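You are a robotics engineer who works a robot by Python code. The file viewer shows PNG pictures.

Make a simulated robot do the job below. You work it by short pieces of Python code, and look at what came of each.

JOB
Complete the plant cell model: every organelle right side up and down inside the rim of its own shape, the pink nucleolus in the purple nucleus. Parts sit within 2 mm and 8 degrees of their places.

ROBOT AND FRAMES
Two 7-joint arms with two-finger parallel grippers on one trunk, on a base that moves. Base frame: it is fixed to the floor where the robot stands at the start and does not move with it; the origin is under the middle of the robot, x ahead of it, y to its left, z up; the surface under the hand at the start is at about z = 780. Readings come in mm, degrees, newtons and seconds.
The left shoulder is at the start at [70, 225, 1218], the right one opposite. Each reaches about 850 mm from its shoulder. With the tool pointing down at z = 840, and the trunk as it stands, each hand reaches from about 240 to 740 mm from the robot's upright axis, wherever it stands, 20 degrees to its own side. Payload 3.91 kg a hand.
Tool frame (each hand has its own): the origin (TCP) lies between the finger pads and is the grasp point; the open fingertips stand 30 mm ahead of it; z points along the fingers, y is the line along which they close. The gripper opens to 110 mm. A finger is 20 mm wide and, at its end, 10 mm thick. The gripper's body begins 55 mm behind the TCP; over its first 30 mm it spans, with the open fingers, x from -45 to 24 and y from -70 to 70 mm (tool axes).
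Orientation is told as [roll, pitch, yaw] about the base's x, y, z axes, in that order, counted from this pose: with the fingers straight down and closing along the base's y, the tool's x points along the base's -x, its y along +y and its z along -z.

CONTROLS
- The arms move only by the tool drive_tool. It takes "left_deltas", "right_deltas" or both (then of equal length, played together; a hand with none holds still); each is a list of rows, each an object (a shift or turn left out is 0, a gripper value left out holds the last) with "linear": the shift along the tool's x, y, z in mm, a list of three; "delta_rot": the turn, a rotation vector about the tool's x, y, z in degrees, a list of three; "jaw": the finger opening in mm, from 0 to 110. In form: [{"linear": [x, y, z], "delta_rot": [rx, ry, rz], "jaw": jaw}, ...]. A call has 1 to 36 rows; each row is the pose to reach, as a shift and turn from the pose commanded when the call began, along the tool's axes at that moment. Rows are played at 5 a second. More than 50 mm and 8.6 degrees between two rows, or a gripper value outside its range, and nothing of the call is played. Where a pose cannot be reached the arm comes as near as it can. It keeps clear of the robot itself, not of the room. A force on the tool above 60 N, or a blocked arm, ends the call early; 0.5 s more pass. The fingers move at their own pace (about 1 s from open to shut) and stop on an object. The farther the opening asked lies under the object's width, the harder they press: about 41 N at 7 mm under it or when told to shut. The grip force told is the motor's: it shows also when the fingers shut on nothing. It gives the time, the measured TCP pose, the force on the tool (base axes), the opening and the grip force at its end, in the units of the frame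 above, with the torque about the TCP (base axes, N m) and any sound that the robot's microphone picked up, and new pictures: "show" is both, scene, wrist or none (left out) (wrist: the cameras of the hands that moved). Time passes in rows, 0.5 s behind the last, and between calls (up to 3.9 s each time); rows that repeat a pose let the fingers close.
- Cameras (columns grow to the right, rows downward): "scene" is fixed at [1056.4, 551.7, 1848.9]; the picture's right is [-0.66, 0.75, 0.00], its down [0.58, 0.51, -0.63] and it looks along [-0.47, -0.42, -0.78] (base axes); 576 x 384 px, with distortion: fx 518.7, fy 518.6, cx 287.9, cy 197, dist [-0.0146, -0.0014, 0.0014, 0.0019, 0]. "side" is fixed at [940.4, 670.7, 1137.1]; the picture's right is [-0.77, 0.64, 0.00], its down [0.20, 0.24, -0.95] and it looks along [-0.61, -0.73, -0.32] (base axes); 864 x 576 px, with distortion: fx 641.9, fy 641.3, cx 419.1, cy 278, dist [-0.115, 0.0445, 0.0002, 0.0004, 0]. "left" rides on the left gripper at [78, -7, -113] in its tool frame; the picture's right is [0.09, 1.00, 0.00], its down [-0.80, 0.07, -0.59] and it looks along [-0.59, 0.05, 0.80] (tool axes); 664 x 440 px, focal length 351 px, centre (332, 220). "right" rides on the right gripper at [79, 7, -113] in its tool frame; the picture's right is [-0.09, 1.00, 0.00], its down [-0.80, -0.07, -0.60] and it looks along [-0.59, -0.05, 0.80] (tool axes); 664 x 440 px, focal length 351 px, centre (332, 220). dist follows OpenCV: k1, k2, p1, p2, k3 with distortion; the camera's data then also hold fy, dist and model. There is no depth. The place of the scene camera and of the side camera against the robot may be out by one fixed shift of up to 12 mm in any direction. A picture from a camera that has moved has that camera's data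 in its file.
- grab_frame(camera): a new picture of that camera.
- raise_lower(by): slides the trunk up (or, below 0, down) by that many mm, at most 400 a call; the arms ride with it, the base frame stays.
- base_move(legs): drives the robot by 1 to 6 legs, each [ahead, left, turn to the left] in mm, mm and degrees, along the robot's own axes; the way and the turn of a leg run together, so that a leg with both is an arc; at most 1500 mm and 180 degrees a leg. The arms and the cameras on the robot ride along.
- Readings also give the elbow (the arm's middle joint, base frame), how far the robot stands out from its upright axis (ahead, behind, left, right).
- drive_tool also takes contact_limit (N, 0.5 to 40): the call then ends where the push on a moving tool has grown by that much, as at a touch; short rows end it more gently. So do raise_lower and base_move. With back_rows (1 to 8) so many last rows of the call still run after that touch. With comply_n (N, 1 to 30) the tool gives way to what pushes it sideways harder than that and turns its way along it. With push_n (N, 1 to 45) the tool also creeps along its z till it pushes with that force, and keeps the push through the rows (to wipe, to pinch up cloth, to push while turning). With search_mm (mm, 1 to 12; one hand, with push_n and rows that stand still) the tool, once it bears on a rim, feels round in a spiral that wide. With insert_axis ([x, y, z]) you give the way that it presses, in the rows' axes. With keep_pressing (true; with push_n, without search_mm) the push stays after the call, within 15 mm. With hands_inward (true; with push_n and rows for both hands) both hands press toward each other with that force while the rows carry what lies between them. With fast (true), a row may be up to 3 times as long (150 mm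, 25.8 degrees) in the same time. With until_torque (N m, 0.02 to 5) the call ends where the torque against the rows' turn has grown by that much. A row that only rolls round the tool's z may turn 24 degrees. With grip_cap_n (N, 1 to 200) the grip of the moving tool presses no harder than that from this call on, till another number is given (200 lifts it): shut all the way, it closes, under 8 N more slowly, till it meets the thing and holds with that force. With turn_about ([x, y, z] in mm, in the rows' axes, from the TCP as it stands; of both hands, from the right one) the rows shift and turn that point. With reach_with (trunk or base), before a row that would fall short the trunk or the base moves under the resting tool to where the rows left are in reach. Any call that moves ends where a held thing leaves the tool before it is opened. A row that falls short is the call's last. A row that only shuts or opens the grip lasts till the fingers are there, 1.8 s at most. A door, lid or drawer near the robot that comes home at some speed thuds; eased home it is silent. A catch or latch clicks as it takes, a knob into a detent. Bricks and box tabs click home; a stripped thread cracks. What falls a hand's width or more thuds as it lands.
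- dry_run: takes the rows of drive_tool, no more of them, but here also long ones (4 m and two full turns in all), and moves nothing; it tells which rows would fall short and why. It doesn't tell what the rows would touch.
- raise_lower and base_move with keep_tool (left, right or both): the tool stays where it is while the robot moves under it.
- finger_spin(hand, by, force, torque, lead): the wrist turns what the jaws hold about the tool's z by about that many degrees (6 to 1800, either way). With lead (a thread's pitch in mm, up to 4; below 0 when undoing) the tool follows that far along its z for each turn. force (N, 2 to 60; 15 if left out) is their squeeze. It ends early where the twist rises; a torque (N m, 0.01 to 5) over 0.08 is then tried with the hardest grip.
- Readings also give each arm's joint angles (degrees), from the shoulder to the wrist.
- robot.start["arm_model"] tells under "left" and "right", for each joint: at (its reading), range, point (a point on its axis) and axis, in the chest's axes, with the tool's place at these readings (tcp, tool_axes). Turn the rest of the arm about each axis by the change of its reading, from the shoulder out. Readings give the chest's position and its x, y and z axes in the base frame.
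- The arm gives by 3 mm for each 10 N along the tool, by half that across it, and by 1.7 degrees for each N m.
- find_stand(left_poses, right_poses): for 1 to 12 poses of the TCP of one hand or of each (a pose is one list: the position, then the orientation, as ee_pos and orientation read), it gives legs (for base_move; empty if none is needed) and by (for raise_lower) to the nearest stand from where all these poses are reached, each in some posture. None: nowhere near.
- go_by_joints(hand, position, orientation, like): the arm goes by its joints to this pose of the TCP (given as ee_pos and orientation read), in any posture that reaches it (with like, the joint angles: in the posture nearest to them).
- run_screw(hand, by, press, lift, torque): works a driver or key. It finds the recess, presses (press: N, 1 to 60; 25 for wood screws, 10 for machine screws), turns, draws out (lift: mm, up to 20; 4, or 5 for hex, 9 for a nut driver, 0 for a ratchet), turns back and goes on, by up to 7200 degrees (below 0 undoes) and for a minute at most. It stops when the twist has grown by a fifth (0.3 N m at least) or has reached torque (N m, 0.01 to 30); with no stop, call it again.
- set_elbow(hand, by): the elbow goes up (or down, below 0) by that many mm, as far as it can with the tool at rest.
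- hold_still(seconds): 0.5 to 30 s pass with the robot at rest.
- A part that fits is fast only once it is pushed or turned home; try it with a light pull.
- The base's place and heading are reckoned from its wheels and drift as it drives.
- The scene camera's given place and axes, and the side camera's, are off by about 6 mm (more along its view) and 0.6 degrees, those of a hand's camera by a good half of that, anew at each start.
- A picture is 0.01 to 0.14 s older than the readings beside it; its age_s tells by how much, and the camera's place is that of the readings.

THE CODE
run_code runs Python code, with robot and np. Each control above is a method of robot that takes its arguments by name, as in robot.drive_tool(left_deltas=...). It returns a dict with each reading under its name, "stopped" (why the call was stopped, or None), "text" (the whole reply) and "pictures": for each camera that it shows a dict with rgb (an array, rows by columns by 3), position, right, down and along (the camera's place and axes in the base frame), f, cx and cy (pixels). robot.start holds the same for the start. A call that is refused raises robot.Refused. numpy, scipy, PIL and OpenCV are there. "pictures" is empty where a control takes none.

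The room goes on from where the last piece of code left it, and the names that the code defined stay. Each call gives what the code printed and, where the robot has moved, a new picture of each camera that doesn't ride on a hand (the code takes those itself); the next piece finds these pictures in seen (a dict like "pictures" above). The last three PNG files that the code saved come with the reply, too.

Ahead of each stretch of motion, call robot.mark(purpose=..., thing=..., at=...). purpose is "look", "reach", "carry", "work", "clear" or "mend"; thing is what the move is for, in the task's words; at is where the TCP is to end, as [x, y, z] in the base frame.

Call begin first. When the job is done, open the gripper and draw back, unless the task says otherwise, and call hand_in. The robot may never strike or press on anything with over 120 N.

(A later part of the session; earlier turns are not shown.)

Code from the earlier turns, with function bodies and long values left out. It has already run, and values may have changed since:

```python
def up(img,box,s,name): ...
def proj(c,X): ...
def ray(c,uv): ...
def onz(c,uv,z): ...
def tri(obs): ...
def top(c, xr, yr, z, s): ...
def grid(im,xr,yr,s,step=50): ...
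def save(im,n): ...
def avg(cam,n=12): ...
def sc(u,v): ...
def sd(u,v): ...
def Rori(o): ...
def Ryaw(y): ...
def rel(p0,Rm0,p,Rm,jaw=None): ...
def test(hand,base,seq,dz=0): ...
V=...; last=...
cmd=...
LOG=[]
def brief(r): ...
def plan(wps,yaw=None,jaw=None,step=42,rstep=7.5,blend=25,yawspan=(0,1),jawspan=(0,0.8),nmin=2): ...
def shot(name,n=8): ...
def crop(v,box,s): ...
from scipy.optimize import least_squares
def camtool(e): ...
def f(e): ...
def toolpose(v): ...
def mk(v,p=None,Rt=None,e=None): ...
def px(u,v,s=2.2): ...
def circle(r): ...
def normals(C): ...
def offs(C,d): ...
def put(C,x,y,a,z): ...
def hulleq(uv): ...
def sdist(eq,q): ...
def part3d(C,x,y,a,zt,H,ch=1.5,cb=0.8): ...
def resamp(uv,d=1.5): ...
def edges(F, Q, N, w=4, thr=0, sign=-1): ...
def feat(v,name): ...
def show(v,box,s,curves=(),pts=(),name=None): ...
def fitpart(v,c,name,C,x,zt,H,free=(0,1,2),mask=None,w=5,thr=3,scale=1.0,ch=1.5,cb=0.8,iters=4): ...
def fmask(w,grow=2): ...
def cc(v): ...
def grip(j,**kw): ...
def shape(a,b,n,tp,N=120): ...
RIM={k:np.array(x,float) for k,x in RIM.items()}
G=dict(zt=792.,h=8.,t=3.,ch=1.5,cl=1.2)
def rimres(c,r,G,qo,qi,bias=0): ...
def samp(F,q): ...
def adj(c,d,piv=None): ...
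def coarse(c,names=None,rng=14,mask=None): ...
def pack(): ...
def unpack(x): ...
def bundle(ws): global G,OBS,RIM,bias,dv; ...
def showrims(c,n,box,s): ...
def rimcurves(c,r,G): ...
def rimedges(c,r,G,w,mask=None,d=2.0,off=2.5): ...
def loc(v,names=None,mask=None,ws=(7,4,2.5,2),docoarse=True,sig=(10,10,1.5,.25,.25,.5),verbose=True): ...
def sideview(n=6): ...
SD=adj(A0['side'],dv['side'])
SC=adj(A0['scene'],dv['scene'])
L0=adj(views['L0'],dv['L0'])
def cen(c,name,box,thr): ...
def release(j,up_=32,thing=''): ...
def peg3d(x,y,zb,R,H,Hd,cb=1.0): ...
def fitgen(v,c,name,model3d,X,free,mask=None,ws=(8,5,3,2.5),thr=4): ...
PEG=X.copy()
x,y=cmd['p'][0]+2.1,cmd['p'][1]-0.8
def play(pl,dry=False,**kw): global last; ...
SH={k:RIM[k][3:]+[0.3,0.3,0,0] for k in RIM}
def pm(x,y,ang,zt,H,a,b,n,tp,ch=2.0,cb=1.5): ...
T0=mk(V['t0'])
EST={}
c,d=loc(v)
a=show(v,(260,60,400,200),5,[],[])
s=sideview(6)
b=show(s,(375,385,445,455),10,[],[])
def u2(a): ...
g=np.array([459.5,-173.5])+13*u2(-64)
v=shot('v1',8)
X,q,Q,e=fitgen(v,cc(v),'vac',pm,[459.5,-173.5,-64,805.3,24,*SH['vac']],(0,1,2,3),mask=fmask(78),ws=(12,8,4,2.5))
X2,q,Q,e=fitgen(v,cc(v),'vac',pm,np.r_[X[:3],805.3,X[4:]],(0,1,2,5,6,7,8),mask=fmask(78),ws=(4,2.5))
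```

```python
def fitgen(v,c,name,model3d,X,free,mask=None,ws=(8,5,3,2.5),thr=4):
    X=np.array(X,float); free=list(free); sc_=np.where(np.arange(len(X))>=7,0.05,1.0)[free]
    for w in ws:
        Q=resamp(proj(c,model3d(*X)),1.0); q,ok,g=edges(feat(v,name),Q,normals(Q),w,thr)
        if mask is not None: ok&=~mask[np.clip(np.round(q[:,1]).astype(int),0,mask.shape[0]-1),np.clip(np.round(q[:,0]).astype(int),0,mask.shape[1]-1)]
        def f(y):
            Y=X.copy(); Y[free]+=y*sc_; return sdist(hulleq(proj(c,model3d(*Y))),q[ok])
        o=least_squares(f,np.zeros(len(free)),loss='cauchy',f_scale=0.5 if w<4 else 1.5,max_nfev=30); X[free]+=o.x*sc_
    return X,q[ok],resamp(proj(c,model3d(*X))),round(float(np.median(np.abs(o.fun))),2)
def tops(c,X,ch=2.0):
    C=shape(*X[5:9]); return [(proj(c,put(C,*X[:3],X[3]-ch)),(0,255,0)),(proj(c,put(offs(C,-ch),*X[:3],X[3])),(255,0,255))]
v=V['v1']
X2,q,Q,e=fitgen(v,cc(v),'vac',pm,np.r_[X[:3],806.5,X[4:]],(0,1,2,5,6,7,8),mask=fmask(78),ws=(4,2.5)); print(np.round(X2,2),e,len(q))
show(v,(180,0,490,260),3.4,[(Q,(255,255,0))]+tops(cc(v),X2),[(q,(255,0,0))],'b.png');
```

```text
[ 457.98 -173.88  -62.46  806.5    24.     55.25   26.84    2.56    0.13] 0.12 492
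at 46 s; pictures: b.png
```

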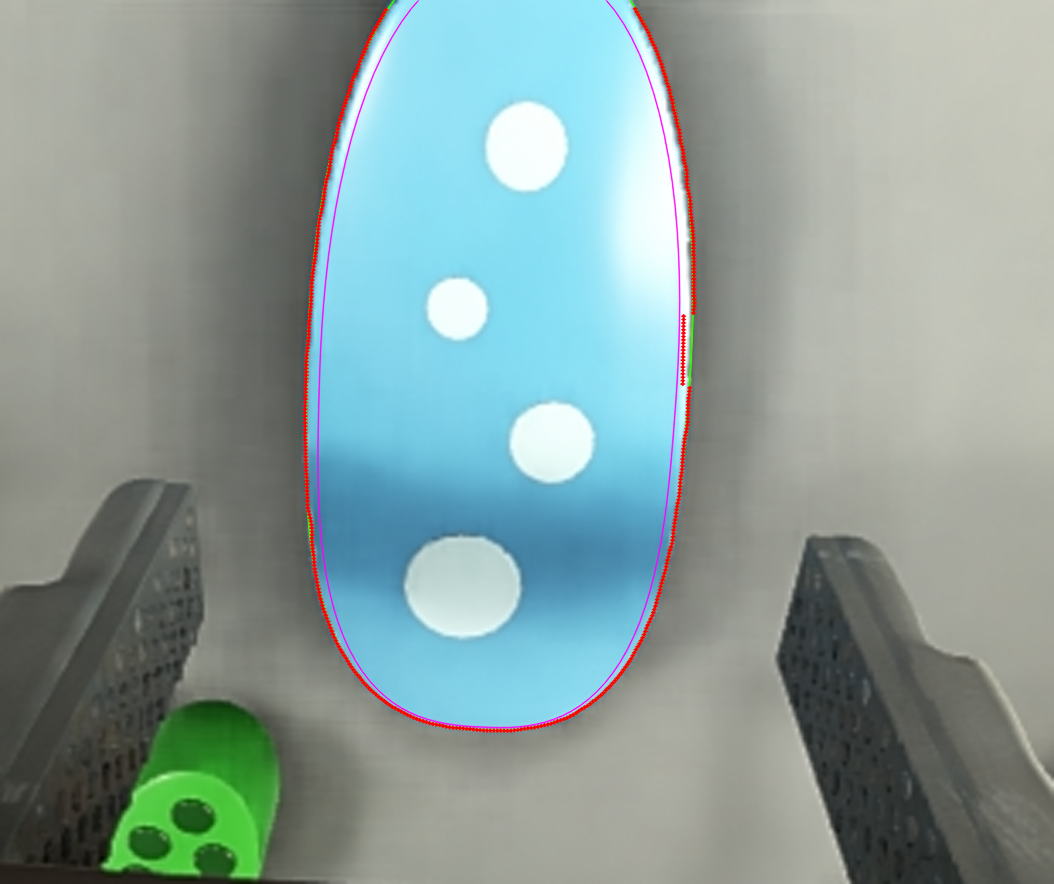

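```python
Hs={}
for nm,k in [('vac','vac'),('gol','gol'),('ch1','chl'),('ch2','chl')]:
    Xs,q,Q,e=fitgen(SD,SD,k,pm,EST[nm],(0,3,4),ws=(5,3,2,2)); print(nm,np.round(Xs[:5],1),e); Hs[nm]=Xs[4]
def pick(thing,k,X,tcp,yaw,jaw,tag,force=25):
    robot.mark(purpose='reach',thing=thing,at=[round(float(a),1) for a in tcp])
    r=play(plan([(tcp[0],tcp[1],tcp[2]+19),tcp],yaw=yaw,yawspan=(0,0.55),step=9,blend=9),contact_limit=5)
    v=shot(tag+'2',6)
    Y,q,Q,e=fitgen(v,cc(v),k,pm,X,(0,1,2,3),mask=fmask(jaw)); print(np.round(Y,2),e,len(q))
    if r['stopped'] is None and np.hypot(*(Y[:2]-X[:2]))<2.8 and e<0.45 and len(q)>100:
        grip(0,grip_cap_n=force)
        v=shot(tag+'3')
        Y,q,Q,e=fitgen(v,cc(v),k,pm,Y,(0,1,2,3),mask=fmask(last['left_width'],1)); print(np.round(Y,2),e,len(q))
    else: print('NOT GRIPPED')
    show(v,(180,0,490,270),3.4,[(Q,(255,255,0))]+tops(cc(v),Y),[(q,(255,0,0))],'a.png')
    return Y
assert abs(Hs['vac']-24)<2.5
g=X2[:2]+12*u2(X2[2])
YV=pick('blue vacuole','vac',X2,(*g,825.3),X2[2],78,'v',force=28)
```

```text
vac [ 454.1 -170.9  -62.5  805.1   23.7] 0.08
gol [ 404.1 -371.3   52.5  802.7   20.3] 0.26
ch1 [469.7 -42.4  21.7 804.7  23.4] 0.12
ch2 [ 446.4 -276.6   97.6  804.4   23.8] 0.12
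rows 7 cmd [ 463.5 -184.5  825.3] -62.5 [47.7, None, [464.7, -183.2, 826.5], [-0.1, -0.1, -62.8], [-0.7, 0.0, 0.4], [0.01, 0.0, -0.02], 78.1, 0.1, [90.3, 32.8, -114.0, 96.7, -66.2, -2.7, 120.1]]
["left joints allow a turn about the tool's z of: [300.0, -60.0]"]
v2 cam [ 423.  -116.6  940.7] in tool(cmd) [  78.97   -4.53 -115.4 ] along [-0.5923  0.0486  0.8042] right [ 0.0815  0.9967 -0.0003]
[ 457.29 -173.26  -62.4   805.14   24.     55.25   26.84    2.56    0.13] 0.14 584
rows 1 cmd [ 463.5 -184.5  825.3] -62.5 [48.8, None, [465.2, -183.0, 826.4], [0.1, -0.2, -62.4], [-0.9, 0.3, 0.9], [0.02, 0.03, 0.0], 54.4, 26.9, [90.2, 32.9, -113.9, 96.8, -66.1, -3.0, 120.3]]
["left joints allow a turn about the tool's z of: [300.0, -60.0]"]
v3 cam [ 422.7 -116.4  939.8] in tool(cmd) [  79.28   -4.71 -114.5 ] along [-0.5939  0.0529  0.8028] right [ 0.0876  0.9961 -0.0008]
[ 457.55 -173.08  -61.94  805.51   24.     55.25   26.84    2.56    0.13] 0.14 475
at 49 s; pictures: scene, side, a.png
```

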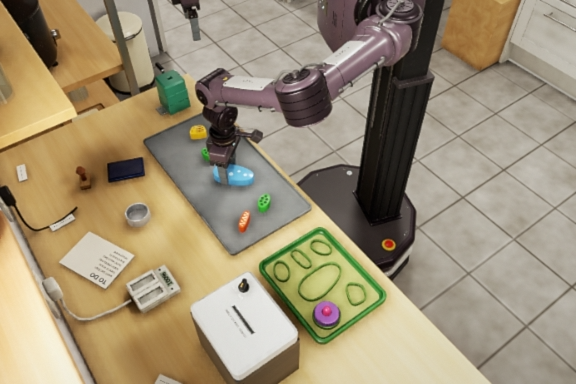

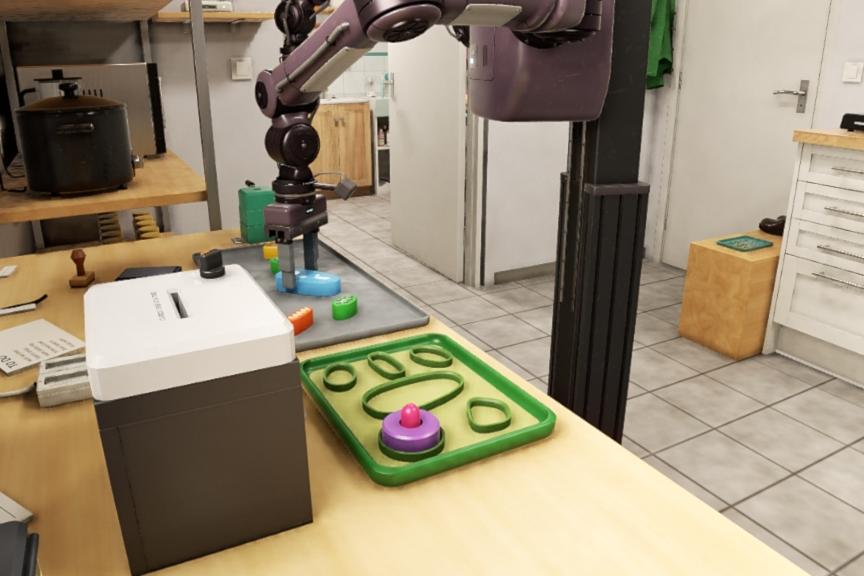

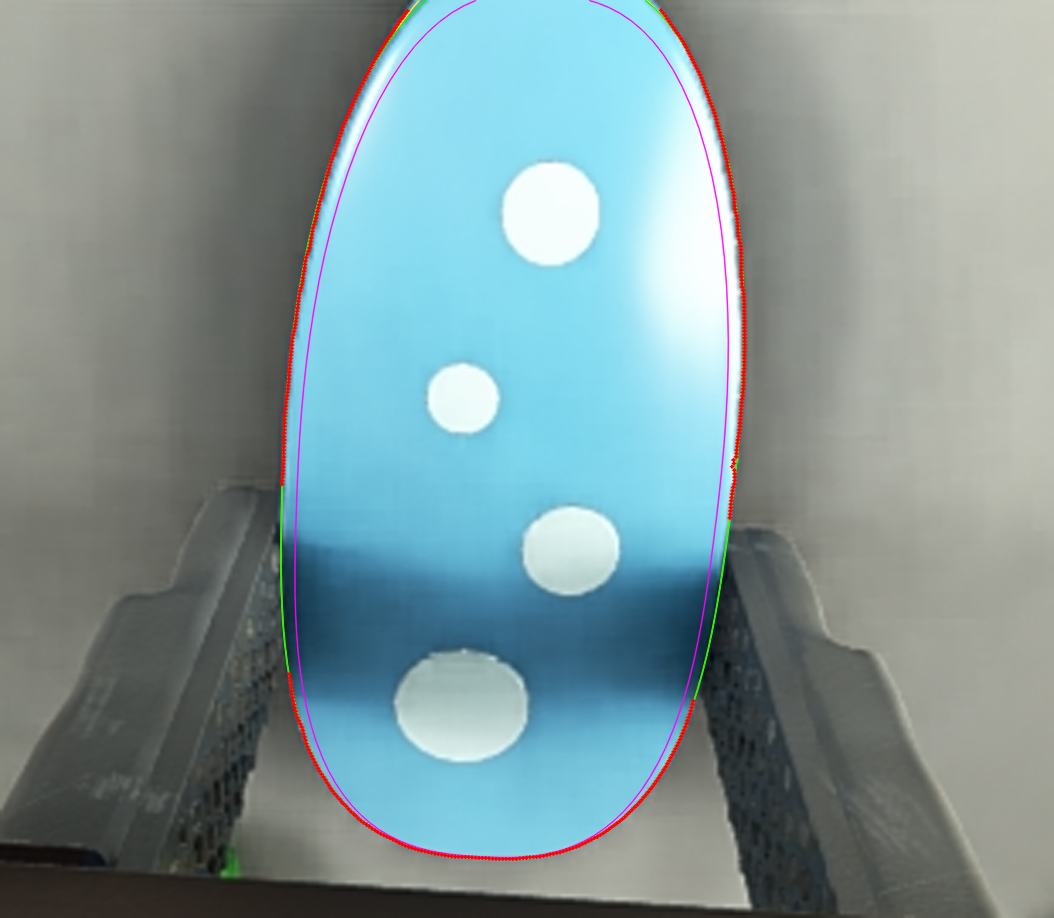

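```python
def rot2(a): c,s=np.cos(np.radians(a)),np.sin(np.radians(a)); return np.array([[c,-s],[s,c]])
def carry(thing,Y,rim,ang,dguess=(-1.3,0.5,-2.5),zc=888):
    dyaw=ang-Y[2]; yaw=cmd['yaw']+dyaw; off=rot2(dyaw)@(Y[:2]-cmd['p'][:2]); dz=Y[3]-cmd['p'][2]
    t=RIM[rim][:2]-off-np.array(dguess[:2]); zh=G['zt']+7+24-dz-dguess[2]
    robot.mark(purpose='carry',thing=thing,at=[round(t[0],1),round(t[1],1),round(zh-16,1)])
    L=np.linalg.norm(t-cmd['p'][:2])
    play(plan([(*cmd['p'][:2],zc),(*t,zc+6),(*t,zh)],yaw=yaw,blend=[(32,min(80,L/3)),(min(60,L/3),24)],yawspan=(25/(L+100),1-30/(L+100))),dry=True)
    return off,dz
def measure(tag,k,rim,Y,off,dz,ang,names=None,H=24,sidefit=True):
    v=shot(tag,10); m=fmask(last['left_width'],1); c,d=loc(v,names)
    X0=np.r_[cmd['p'][:2]+d[:2]+off,ang,cmd['p'][2]+d[2]+dz,H,Y[5:]]
    X,q,Q,e=fitgen(v,c,k,pm,X0,(0,1,2),mask=m,ws=(4,3,2.5)); print('hand',np.round(X[:4],2),e,len(q),'expected',np.round(X0[:3],2),'rim-part',np.round(np.r_[RIM[rim][:2],ang]-X[:3],2))
    kk=rimcurves(c,RIM[rim],G)
    show(v,(170,0,500,270),3,[(Q,(255,255,0)),(resamp(kk['outer']),(0,0,255))]+tops(c,X),[(q,(255,0,0))],'a.png')
    s=sideview(8); Qs=resamp(proj(s,pm(*X))); qs=np.zeros((0,2))
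    if sidefit:
        Xs,qs,_,e=fitgen(s,s,k,pm,X,(0,1),ws=(3,2,2)); print('side',np.round(Xs[:4],2),e,len(qs))
    cx,cy=Qs.mean(0)
    show(s,(cx-65,cy-45,cx+65,cy+50),8,[(Qs,(255,255,0)),(resamp(rimcurves(s,RIM[rim],G)['outer']),(0,0,255))],[],'b.png')
    return X
ang=RIM['vac'][2]
off,dz=carry('blue vacuole',YV,'vac',ang)
X=measure('v4','vac','vac',YV,off,dz,ang)
```

```text
rows 15 cmd [561.5 209.9 845.7] -4.7 [53.0, None, [563.0, 211.0, 846.3], [-0.3, 0.0, -4.9], [0.9, 0.3, -1.0], [-0.02, -0.03, 0.02], 54.3, 26.7, [93.6, 91.3, -113.5, 92.9, -69.8, -0.9, 116.2]]
["left joints allow a turn about the tool's z of: [280.0, -50.0]"]
v4 cam [483.8 210.8 959.1] in tool(cmd) [  77.51   -5.47 -113.42] along [-0.593   0.048   0.8039] right [0.0864 0.9963 0.0043]
loc [-1.8   0.86 -1.09  0.04 -0.15 -0.19] sd [0.08 0.05 0.05 0.04 0.08 0.02] 894 0.18
hand [547.45 211.67  -4.31 824.79] 0.48 478 expected [546.82 211.83  -4.16] rim-part [-0.13 -0.2   0.15]
side [547.88 212.51  -4.31 824.79] 0.2 223
at 53 s; pictures: scene, side, a.png, b.png
```

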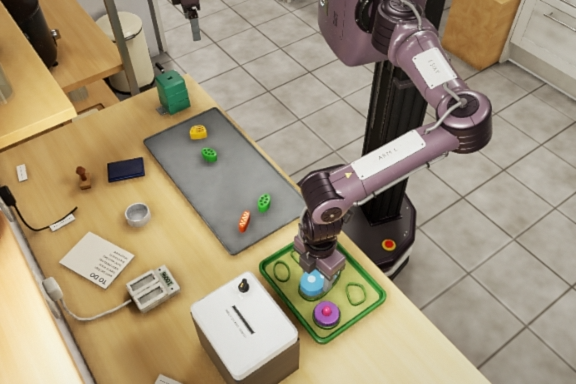

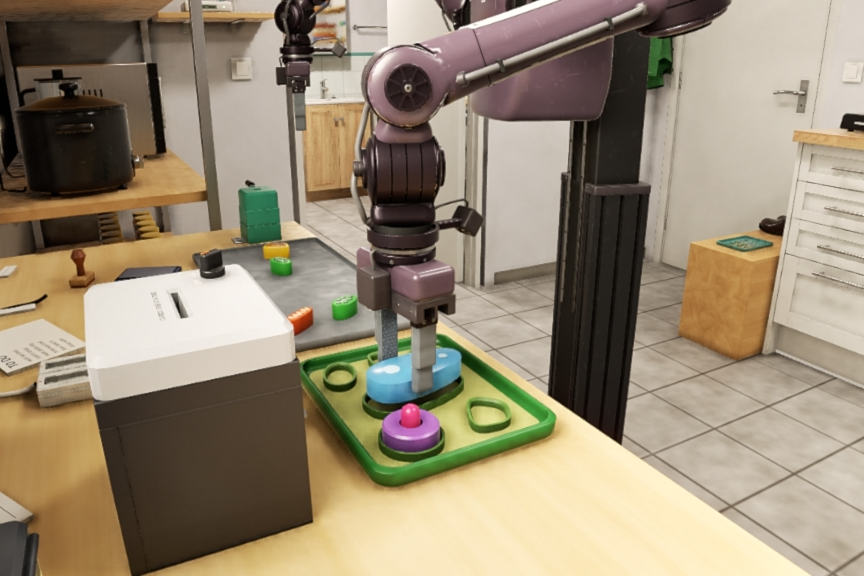

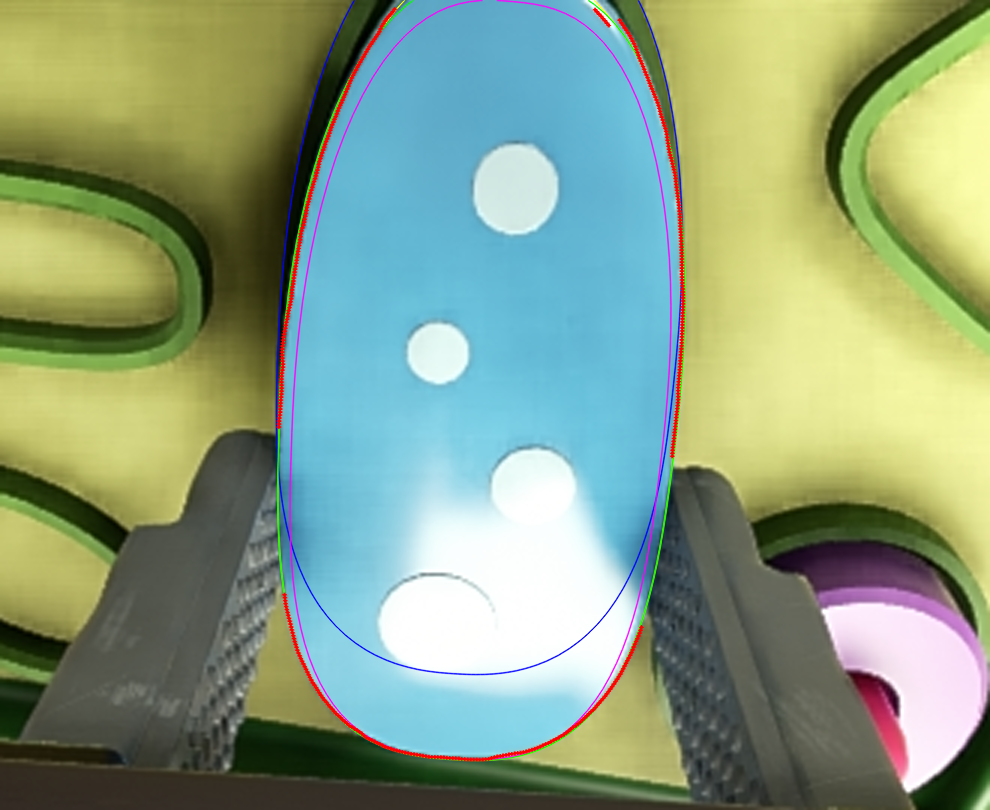

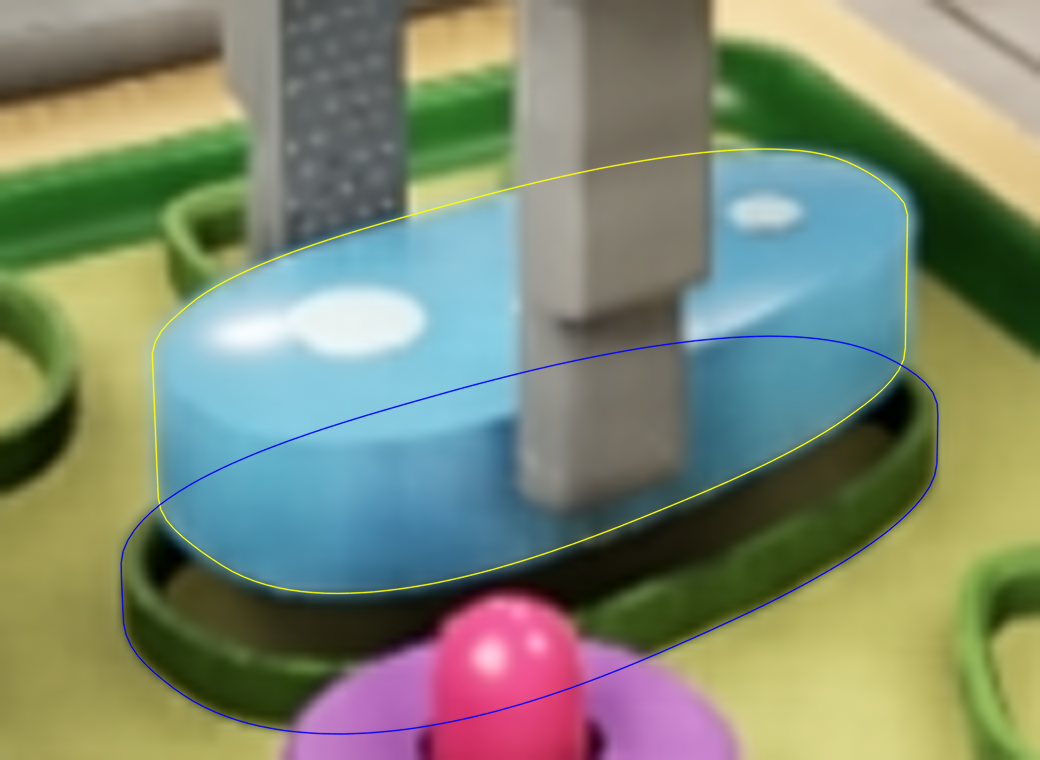

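```python
def seat(X,corr,press=1.5,ztop=808.2,lim=10):
    x,y=cmd['p'][:2]+np.array(corr[:2]); yaw=cmd['yaw']+corr[2]; z0=cmd['p'][2]; z1=z0-(X[3]-ztop)-press
    n=int(np.ceil((z0-2-(z1+2.5))/4.6))
    zs=[z0-2]+list(np.linspace(z0-2,z1+2.5,n+1)[1:])+[z1]
    return play([(np.array([x,y,z]),yaw,None) for z in zs],contact_limit=lim)
def pm16(x,y,ang,zt,H,a,b,n,tp): return part3d(shape(a,b,n,tp),x,y,ang,zt,H,2.0,0.01)
def seated(tag,k,rim,Y,off,dz,ang,names=None):
    v=shot(tag,6); c,d=loc(v,names); zt=cmd['p'][2]+d[2]+dz
    s=sideview(6); X0=np.r_[RIM[rim][:2],ang,808.2,16,Y[5:]]
    Xs,qs,_,e=fitgen(s,s,k,pm16,X0,(3,4),ws=(3,2,2)); print('top by hand pose',round(zt,2),'xy',np.round(cmd['p'][:2]+d[:2]+off-RIM[rim][:2],2),'top by side',np.round(Xs[3:5],2),e)
    Qs=resamp(proj(s,pm16(*X0))); cx,cy=Qs.mean(0)
    show(s,(cx-65,cy-40,cx+65,cy+45),6,[(Qs,(255,255,0))],[],'b.png')
    return zt,Xs[3]
r=seat(X,(-0.1,-0.4,0.15))
z=seated('v5','vac','vac',YV,off,dz,ang)
```

```text
rows 5 cmd [561.4 209.5 827.6] -4.5 [54.4, None, [563.4, 210.2, 828.8], [-0.1, -0.3, -4.6], [-0.7, 3.0, 3.8], [0.13, -0.07, 0.04], 54.3, 27.1, [91.4, 89.7, -114.8, 91.7, -66.3, -0.7, 116.7]]
["left joints allow a turn about the tool's z of: [280.0, -50.0]"]
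v5 cam [484.  210.  941.4] in tool(cmd) [  77.19   -5.64 -113.82] along [-0.5947  0.0512  0.8022] right [ 0.0856  0.9964 -0.0002]
loc [-1.43  0.47  0.6   0.05 -0.15 -0.17] sd [0.05 0.03 0.04 0.03 0.07 0.01] 1004 0.21
top by hand pose 808.4 xy [-0.23 -0.43] top by side [808.58  17.2 ] 0.26
at 54 s; pictures: scene, side, b.png
```

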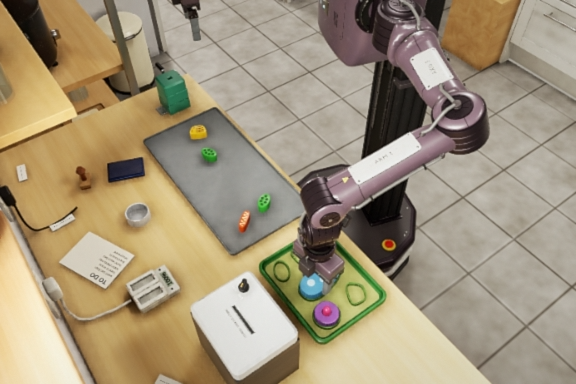

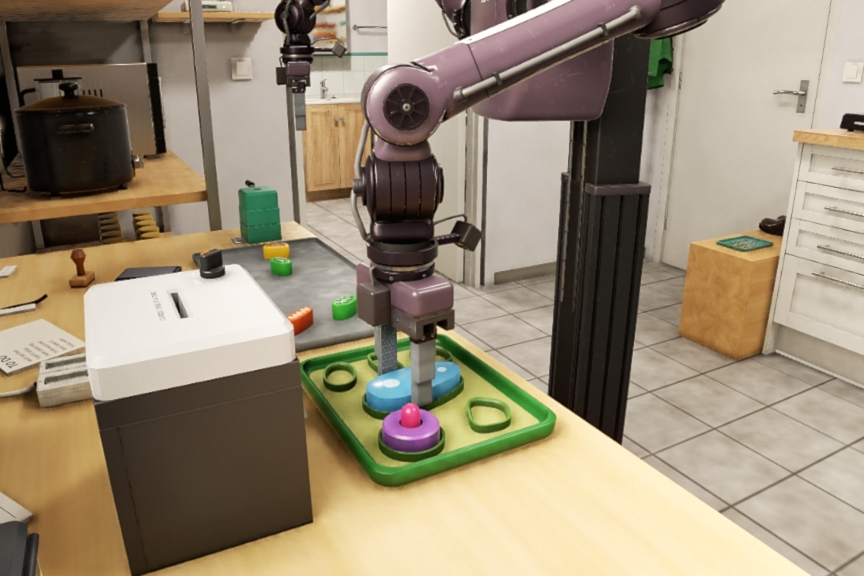

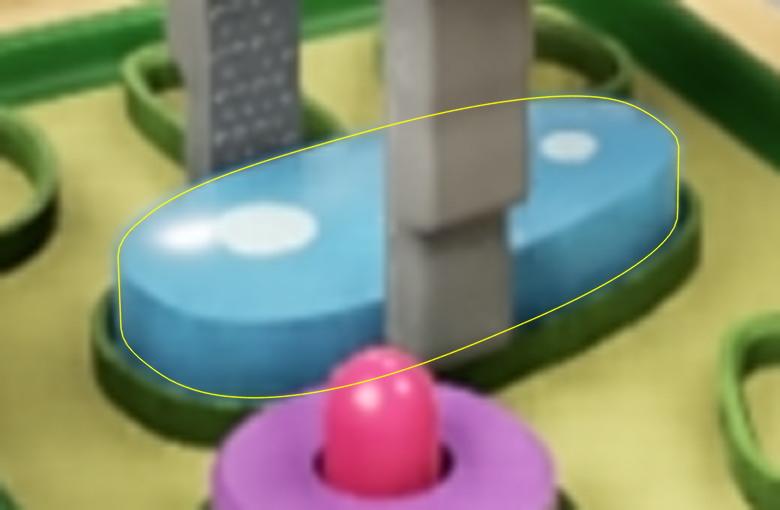

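```python
print('box corners',tri([(SC,sc(622,680)[1]),(SD,sd(405,450)[1])])[0],tri([(SC,sc(742,828)[1]),(SD,sd(492,552)[1])])[0])
release(63,thing='blue vacuole')
shot('v6',6)
def reach(thing,g,yaw,jaw,zh=858):
    robot.mark(purpose='reach',thing=thing,at=[round(float(g[0]),1),round(float(g[1]),1),825])
    g=np.array(g,float); L=np.linalg.norm(g-cmd['p'][:2]); u=(g-cmd['p'][:2])/L
    play(plan([(*(cmd['p'][:2]+25*u),886),(*g,886),(*g,zh)],yaw=yaw,jaw=jaw,blend=[(25,50),(60,22)],yawspan=(0.04,0.95)),dry=True)
def look(tag,k,x0,jaw,zt=805.5):
    v=shot(tag,8); c=cc(v); m=fmask(jaw)
    X,q,Q,e=fitgen(v,c,k,pm,[*x0,zt,24,*SH[k]],(0,1,2),mask=m,ws=(12,8,4))
    X1,q,Q,e=fitgen(v,c,k,pm,X,(0,1,2,3),mask=m,ws=(4,2.5)); print(np.round(X1,2),e,len(q))
    X2,q,Q,e=fitgen(v,c,k,pm,X,(0,1,2,5,6,7,8) if k=='gol' else (0,1,2,5,6,7),mask=m,ws=(4,2.5)); print(np.round(X2,2),e,len(q))
    show(v,(240,70,430,220),6,[(Q,(255,255,0))]+tops(c,X2),[(q,(0,0,255))],'a.png'); return X2
reach('yellow Golgi body',(409.5,-371.5),-37.5,58)
X2=look('g1','gol',(409.5,-371.5,52.5),58,805)
```

```text
box corners [703.75436628 146.72443284 950.42615852] [734.3750252  299.98062708 948.45024982]
rows 3 cmd [561.4 209.5 859.6] -4.5 [56.4, None, [563.7, 211.3, 860.8], [0.0, -0.2, -4.6], [-0.6, 0.0, 1.0], [-0.01, -0.01, -0.01], 63.0, 0.0, [93.8, 91.8, -110.8, 93.8, -72.9, -1.4, 116.7]]
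["left joints allow a turn about the tool's z of: [280.0, -50.0]"]
v6 cam [483.9 209.6 974.6] in tool(cmd) [  77.26   -6.05 -115.02] along [-0.5937  0.0522  0.803 ] right [ 0.0863  0.9963 -0.0009]
rows 18 cmd [ 409.5 -371.5  858. ] -37.5 [61.1, None, [409.5, -371.0, 858.2], [0.2, -0.3, -37.8], [-0.4, 0.2, -0.5], [0.03, 0.04, 0.01], 58.3, 0.1, [89.2, -2.4, -108.6, 65.2, -72.5, 6.6, 150.6]]
["left joints allow a turn about the tool's z of: [350.0, -30.0]"]
g1 cam [ 343.  -329.1  971.8] in tool(cmd) [  78.57   -6.84 -113.8 ] along [-0.5946  0.0499  0.8024] right [0.0845 0.9965 0.0006]
[ 409.95 -368.77   51.76  807.55   24.     16.63   21.59    3.42    0.24] 0.16 280
[ 410.94 -369.35   51.76  805.     24.     17.     21.95    3.31    0.23] 0.1 279
at 61 s; pictures: scene, side, a.png
```

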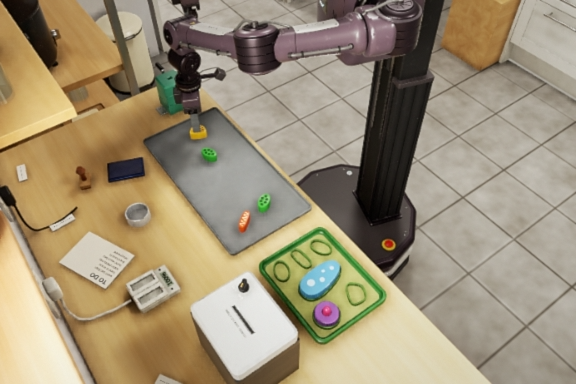

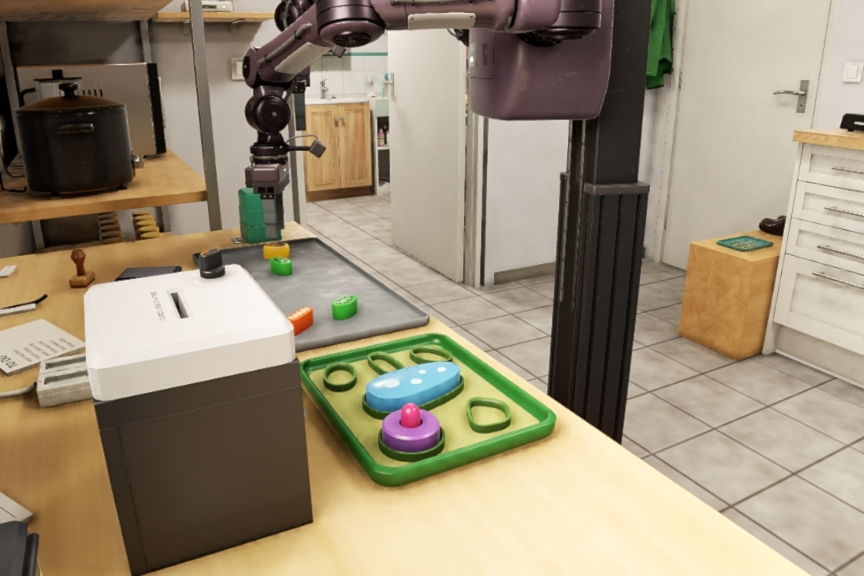

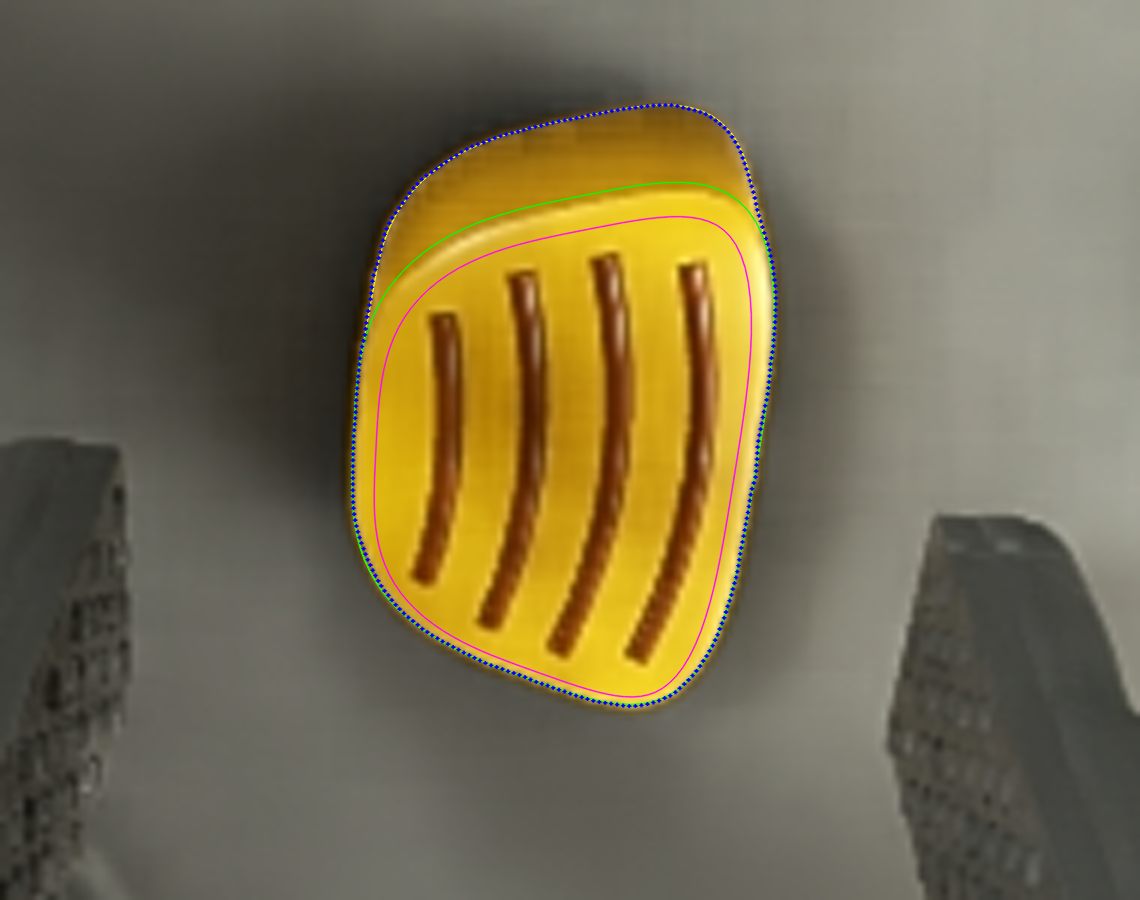

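```python
v=V['g1']; X2[3]=806; X2,q,Q,e=fitgen(v,cc(v),'gol',pm,X2,(0,1,2,5,6,7,8),mask=fmask(58),ws=(4,2.5)); print(np.round(X2,2))
YG=pick('yellow Golgi body','gol',X2,(*X2[:2],824.7),X2[2]-90,58,'g')
```

```text
[ 410.56 -369.12   51.74  806.     24.     16.9    21.8     3.31    0.23]
rows 7 cmd [ 410.6 -369.1  824.7] -38.3 [63.1, None, [410.8, -366.9, 826.0], [0.2, 0.0, -38.1], [0.4, 0.8, -0.5], [0.0, 0.01, 0.0], 58.3, 0.1, [85.7, -2.8, -110.4, 63.0, -69.9, 4.8, 148.8]]
["left joints allow a turn about the tool's z of: [350.0, -30.0]"]
g2 cam [ 345.1 -325.5  940.2] in tool(cmd) [  78.41   -6.29 -115.5 ] along [-0.5927  0.0557  0.8035] right [ 0.0886  0.996  -0.0036]
[ 411.13 -371.18   51.43  804.53   24.     16.9    21.8     3.31    0.23] 0.17 319
rows 1 cmd [ 410.6 -369.1  824.7] -38.3 [64.4, None, [411.2, -366.9, 826.0], [0.0, -0.1, -38.3], [0.3, -1.2, 0.0], [-0.02, 0.01, 0.0], 33.0, 19.5, [85.7, -2.5, -110.3, 63.1, -69.8, 4.8, 148.6]]
["left joints allow a turn about the tool's z of: [350.0, -30.0]"]
g3 cam [ 345.4 -323.6  940.1] in tool(cmd) [  79.35   -4.61 -115.4 ] along [-0.5931  0.0526  0.8034] right [0.0883 0.9961 0.0001]
[ 411.9  -369.98   51.03  805.42   24.     16.9    21.8     3.31    0.23] 0.12 215
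at 64 s; pictures: scene, side, a.png
```

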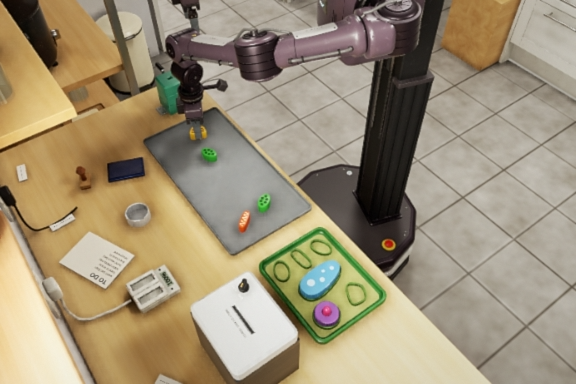

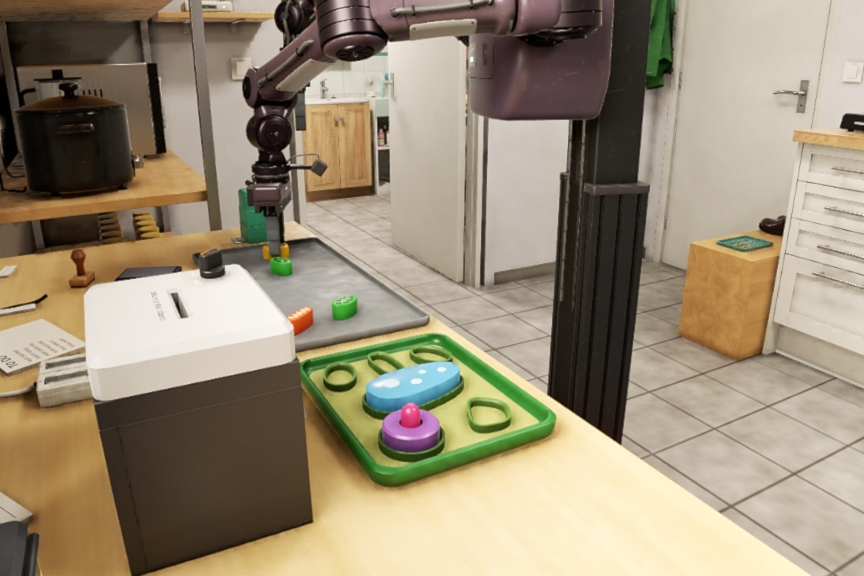

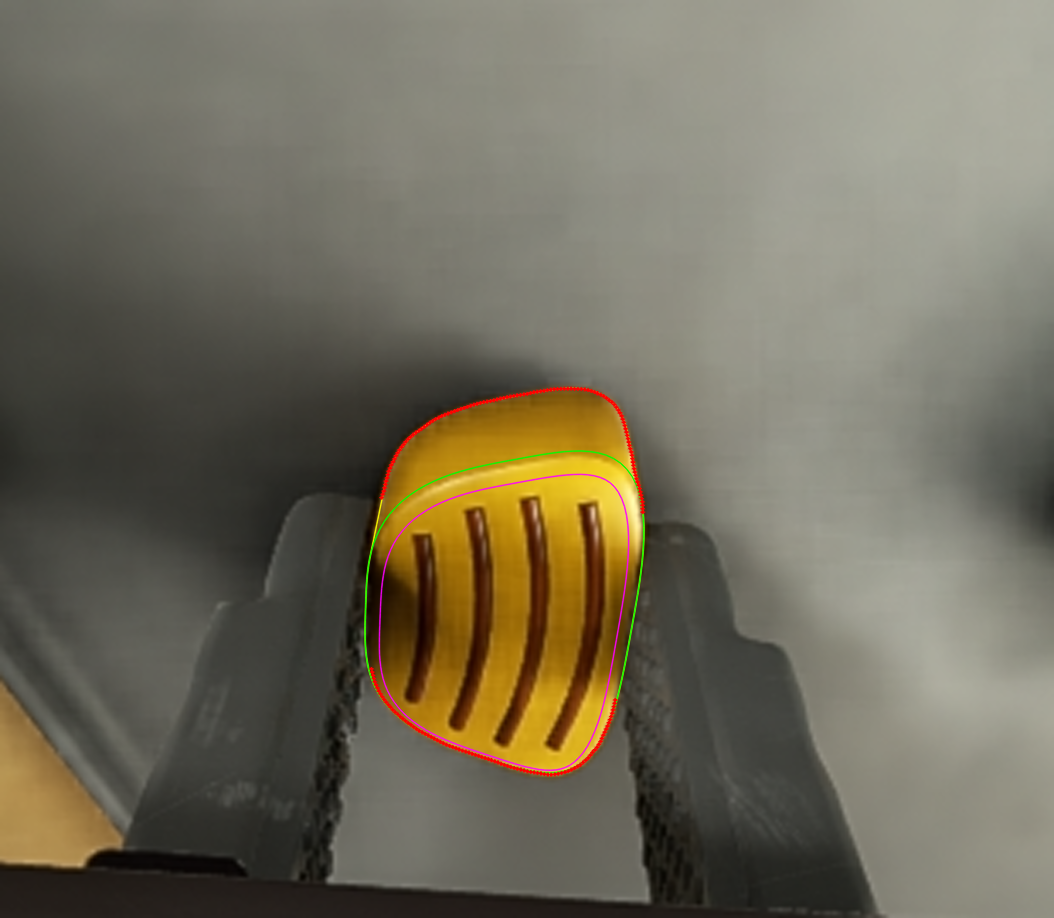

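```python
def loc(v,names=None,mask=None,ws=(10,7,4,2.5,2),sig=(10,10,1.5,.2,.2,.3),verbose=True,d0=(-1.5,0.5,-1.5)):
    c0=cc(v); piv=v['cmd']['p']; names=names or list(RIM)
    mask=fmask(v['meas']['left_width']) if mask is None else mask
    d=np.r_[d0,0,0,0.]; dp=np.r_[d0,0,0,-0.15]
    for w in ws:
        ob={k:rimedges(adj(c0,d,piv),RIM[k],G,w,mask) for k in names}
        def f(d):
            c=adj(c0,d,piv); r=np.concatenate([rimres(c,RIM[k],G,*ob[k],-0.1) for k in ob if len(ob[k][0])+len(ob[k][1])])
            return np.r_[np.sign(r)*np.sqrt(np.log1p((r/(0.5 if w<5 else 1.5))**2))*0.7,(d-dp)/np.array(sig)]
        o=least_squares(f,d,x_scale='jac'); d=o.x
    c=adj(c0,d,piv); r=np.concatenate([rimres(c,RIM[k],G,*ob[k],-0.1) for k in ob])
    for k in RIM: OBS['cur',k]=ob.get(k,[[],[]])
    if verbose: print('loc',np.round(d,2),'sd',np.round(np.sqrt(np.diag(np.linalg.inv(o.jac.T@o.jac))),2),{k:len(ob[k][0])+len(ob[k][1]) for k in ob},round(np.median(np.abs(r)),2))
    return c,d
ang=RIM['gol'][2]
off,dz=carry('yellow Golgi body',YG,'gol',ang,dguess=(-1.5,0.7,-1.5))
X=measure('g4','gol','gol',YG,off,dz,ang,sidefit=False)
```

```text
rows 21 cmd [521.1 294.  844.2] -126.4 [69.7, None, [522.5, 295.5, 845.1], [0.0, 0.0, -126.3], [0.3, 0.0, 0.8], [-0.02, -0.02, -0.02], 32.9, 24.7, [78.5, 103.0, -101.9, 93.8, -66.6, 1.1, -16.1]]
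["left joints allow a turn about the tool's z of: [160.0, -190.0]"]
g4 cam [565.6 362.2 958.7] in tool(cmd) [  81.29   -4.63 -114.53] along [-0.5938  0.0532  0.8028] right [ 0.0883  0.9961 -0.0007]
loc [ 2.06  2.18 -1.23 -0.19 -0.16 -0.22] sd [0.15 0.07 0.19 0.06 0.13 0.04] {'nuc': 142, 'vac': 94, 'gol': 101, 'mit': 0, 'chA': 42, 'chB': 0} 0.13
hand [522.45 294.81 -37.69 823.66] 0.16 208 expected [522.35 294.82 -37.09] rim-part [-3.66 -1.47  0.6 ]
at 70 s; pictures: scene, side, a.png, b.png
```

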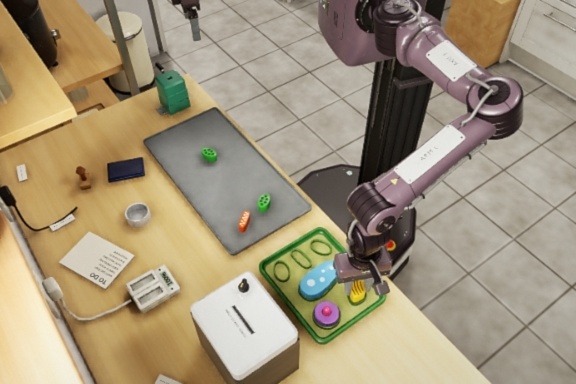

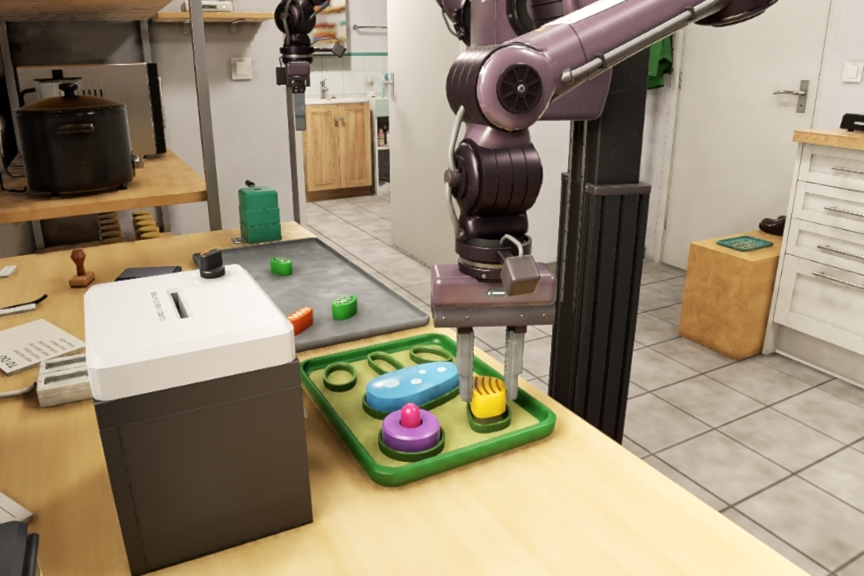

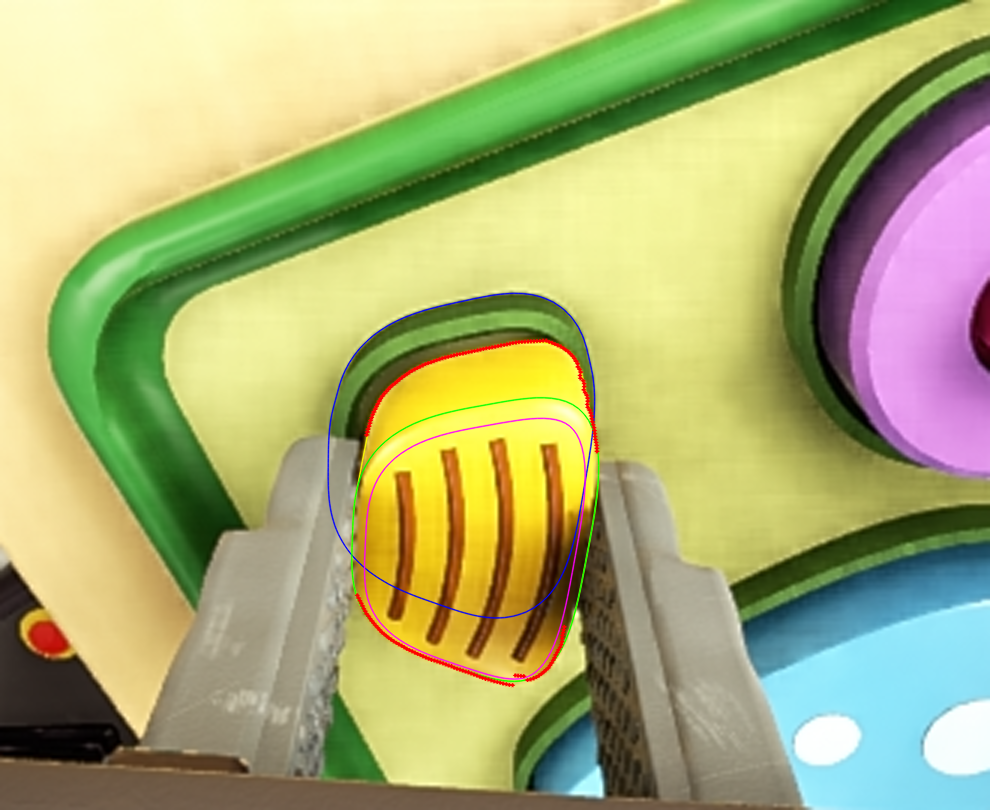

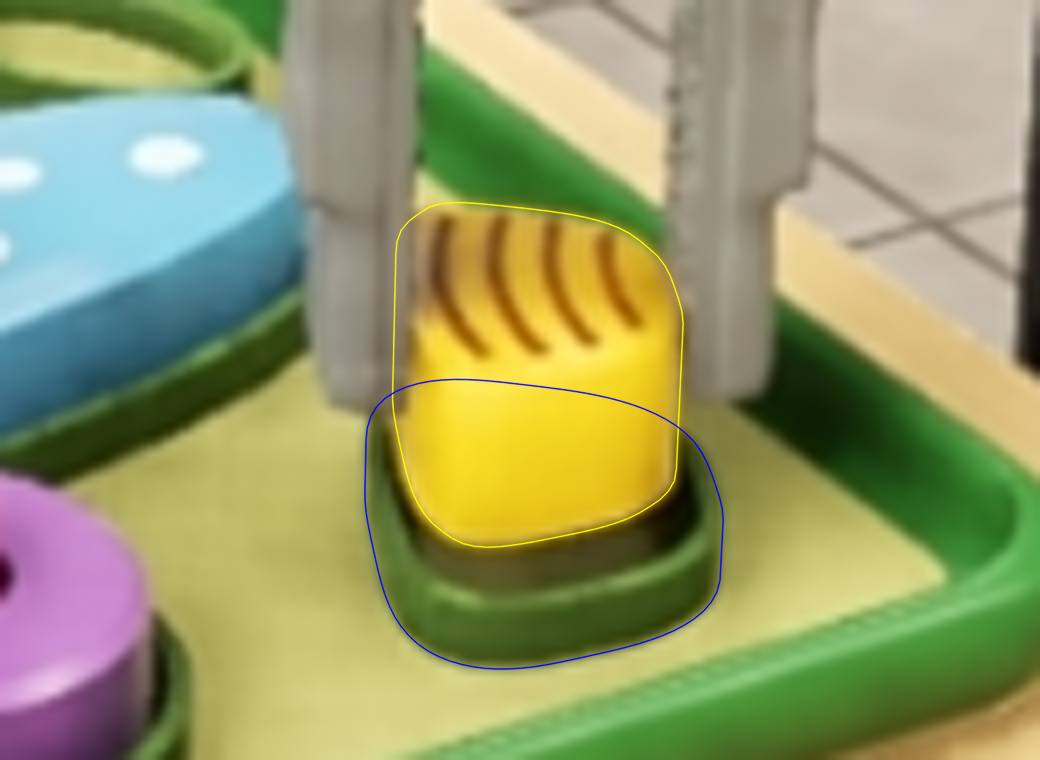

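```python
r=seat(X,(-3.65,-1.45,0.55))
z=seated('g5','gol','gol',YG,off,dz,ang)
```

```text
rows 5 cmd [517.5 292.6 827.2] -125.8 [71.0, None, [520.9, 295.0, 829.2], [-0.1, 0.2, -125.7], [1.3, 3.9, 5.7], [0.12, -0.02, 0.02], 32.9, 24.7, [77.1, 102.0, -103.9, 93.3, -63.3, 1.1, -15.0]]
["left joints allow a turn about the tool's z of: [160.0, -190.0]"]
g5 cam [560.6 362.7 943.1] in tool(cmd) [  82.12   -6.09 -115.89] along [-0.5922  0.0506  0.8042] right [0.0882 0.9961 0.0022]
loc [ 2.29  2.08  0.66 -0.17 -0.12 -0.28] sd [0.11 0.07 0.21 0.08 0.13 0.04] {'nuc': 156, 'vac': 94, 'gol': 74, 'mit': 0, 'chA': 9, 'chB': 0} 0.1
top by hand pose 808.59 xy [ 0.14 -0.07] top by side [808.21  16.86] 0.22
at 71 s; pictures: scene, side, b.png
```

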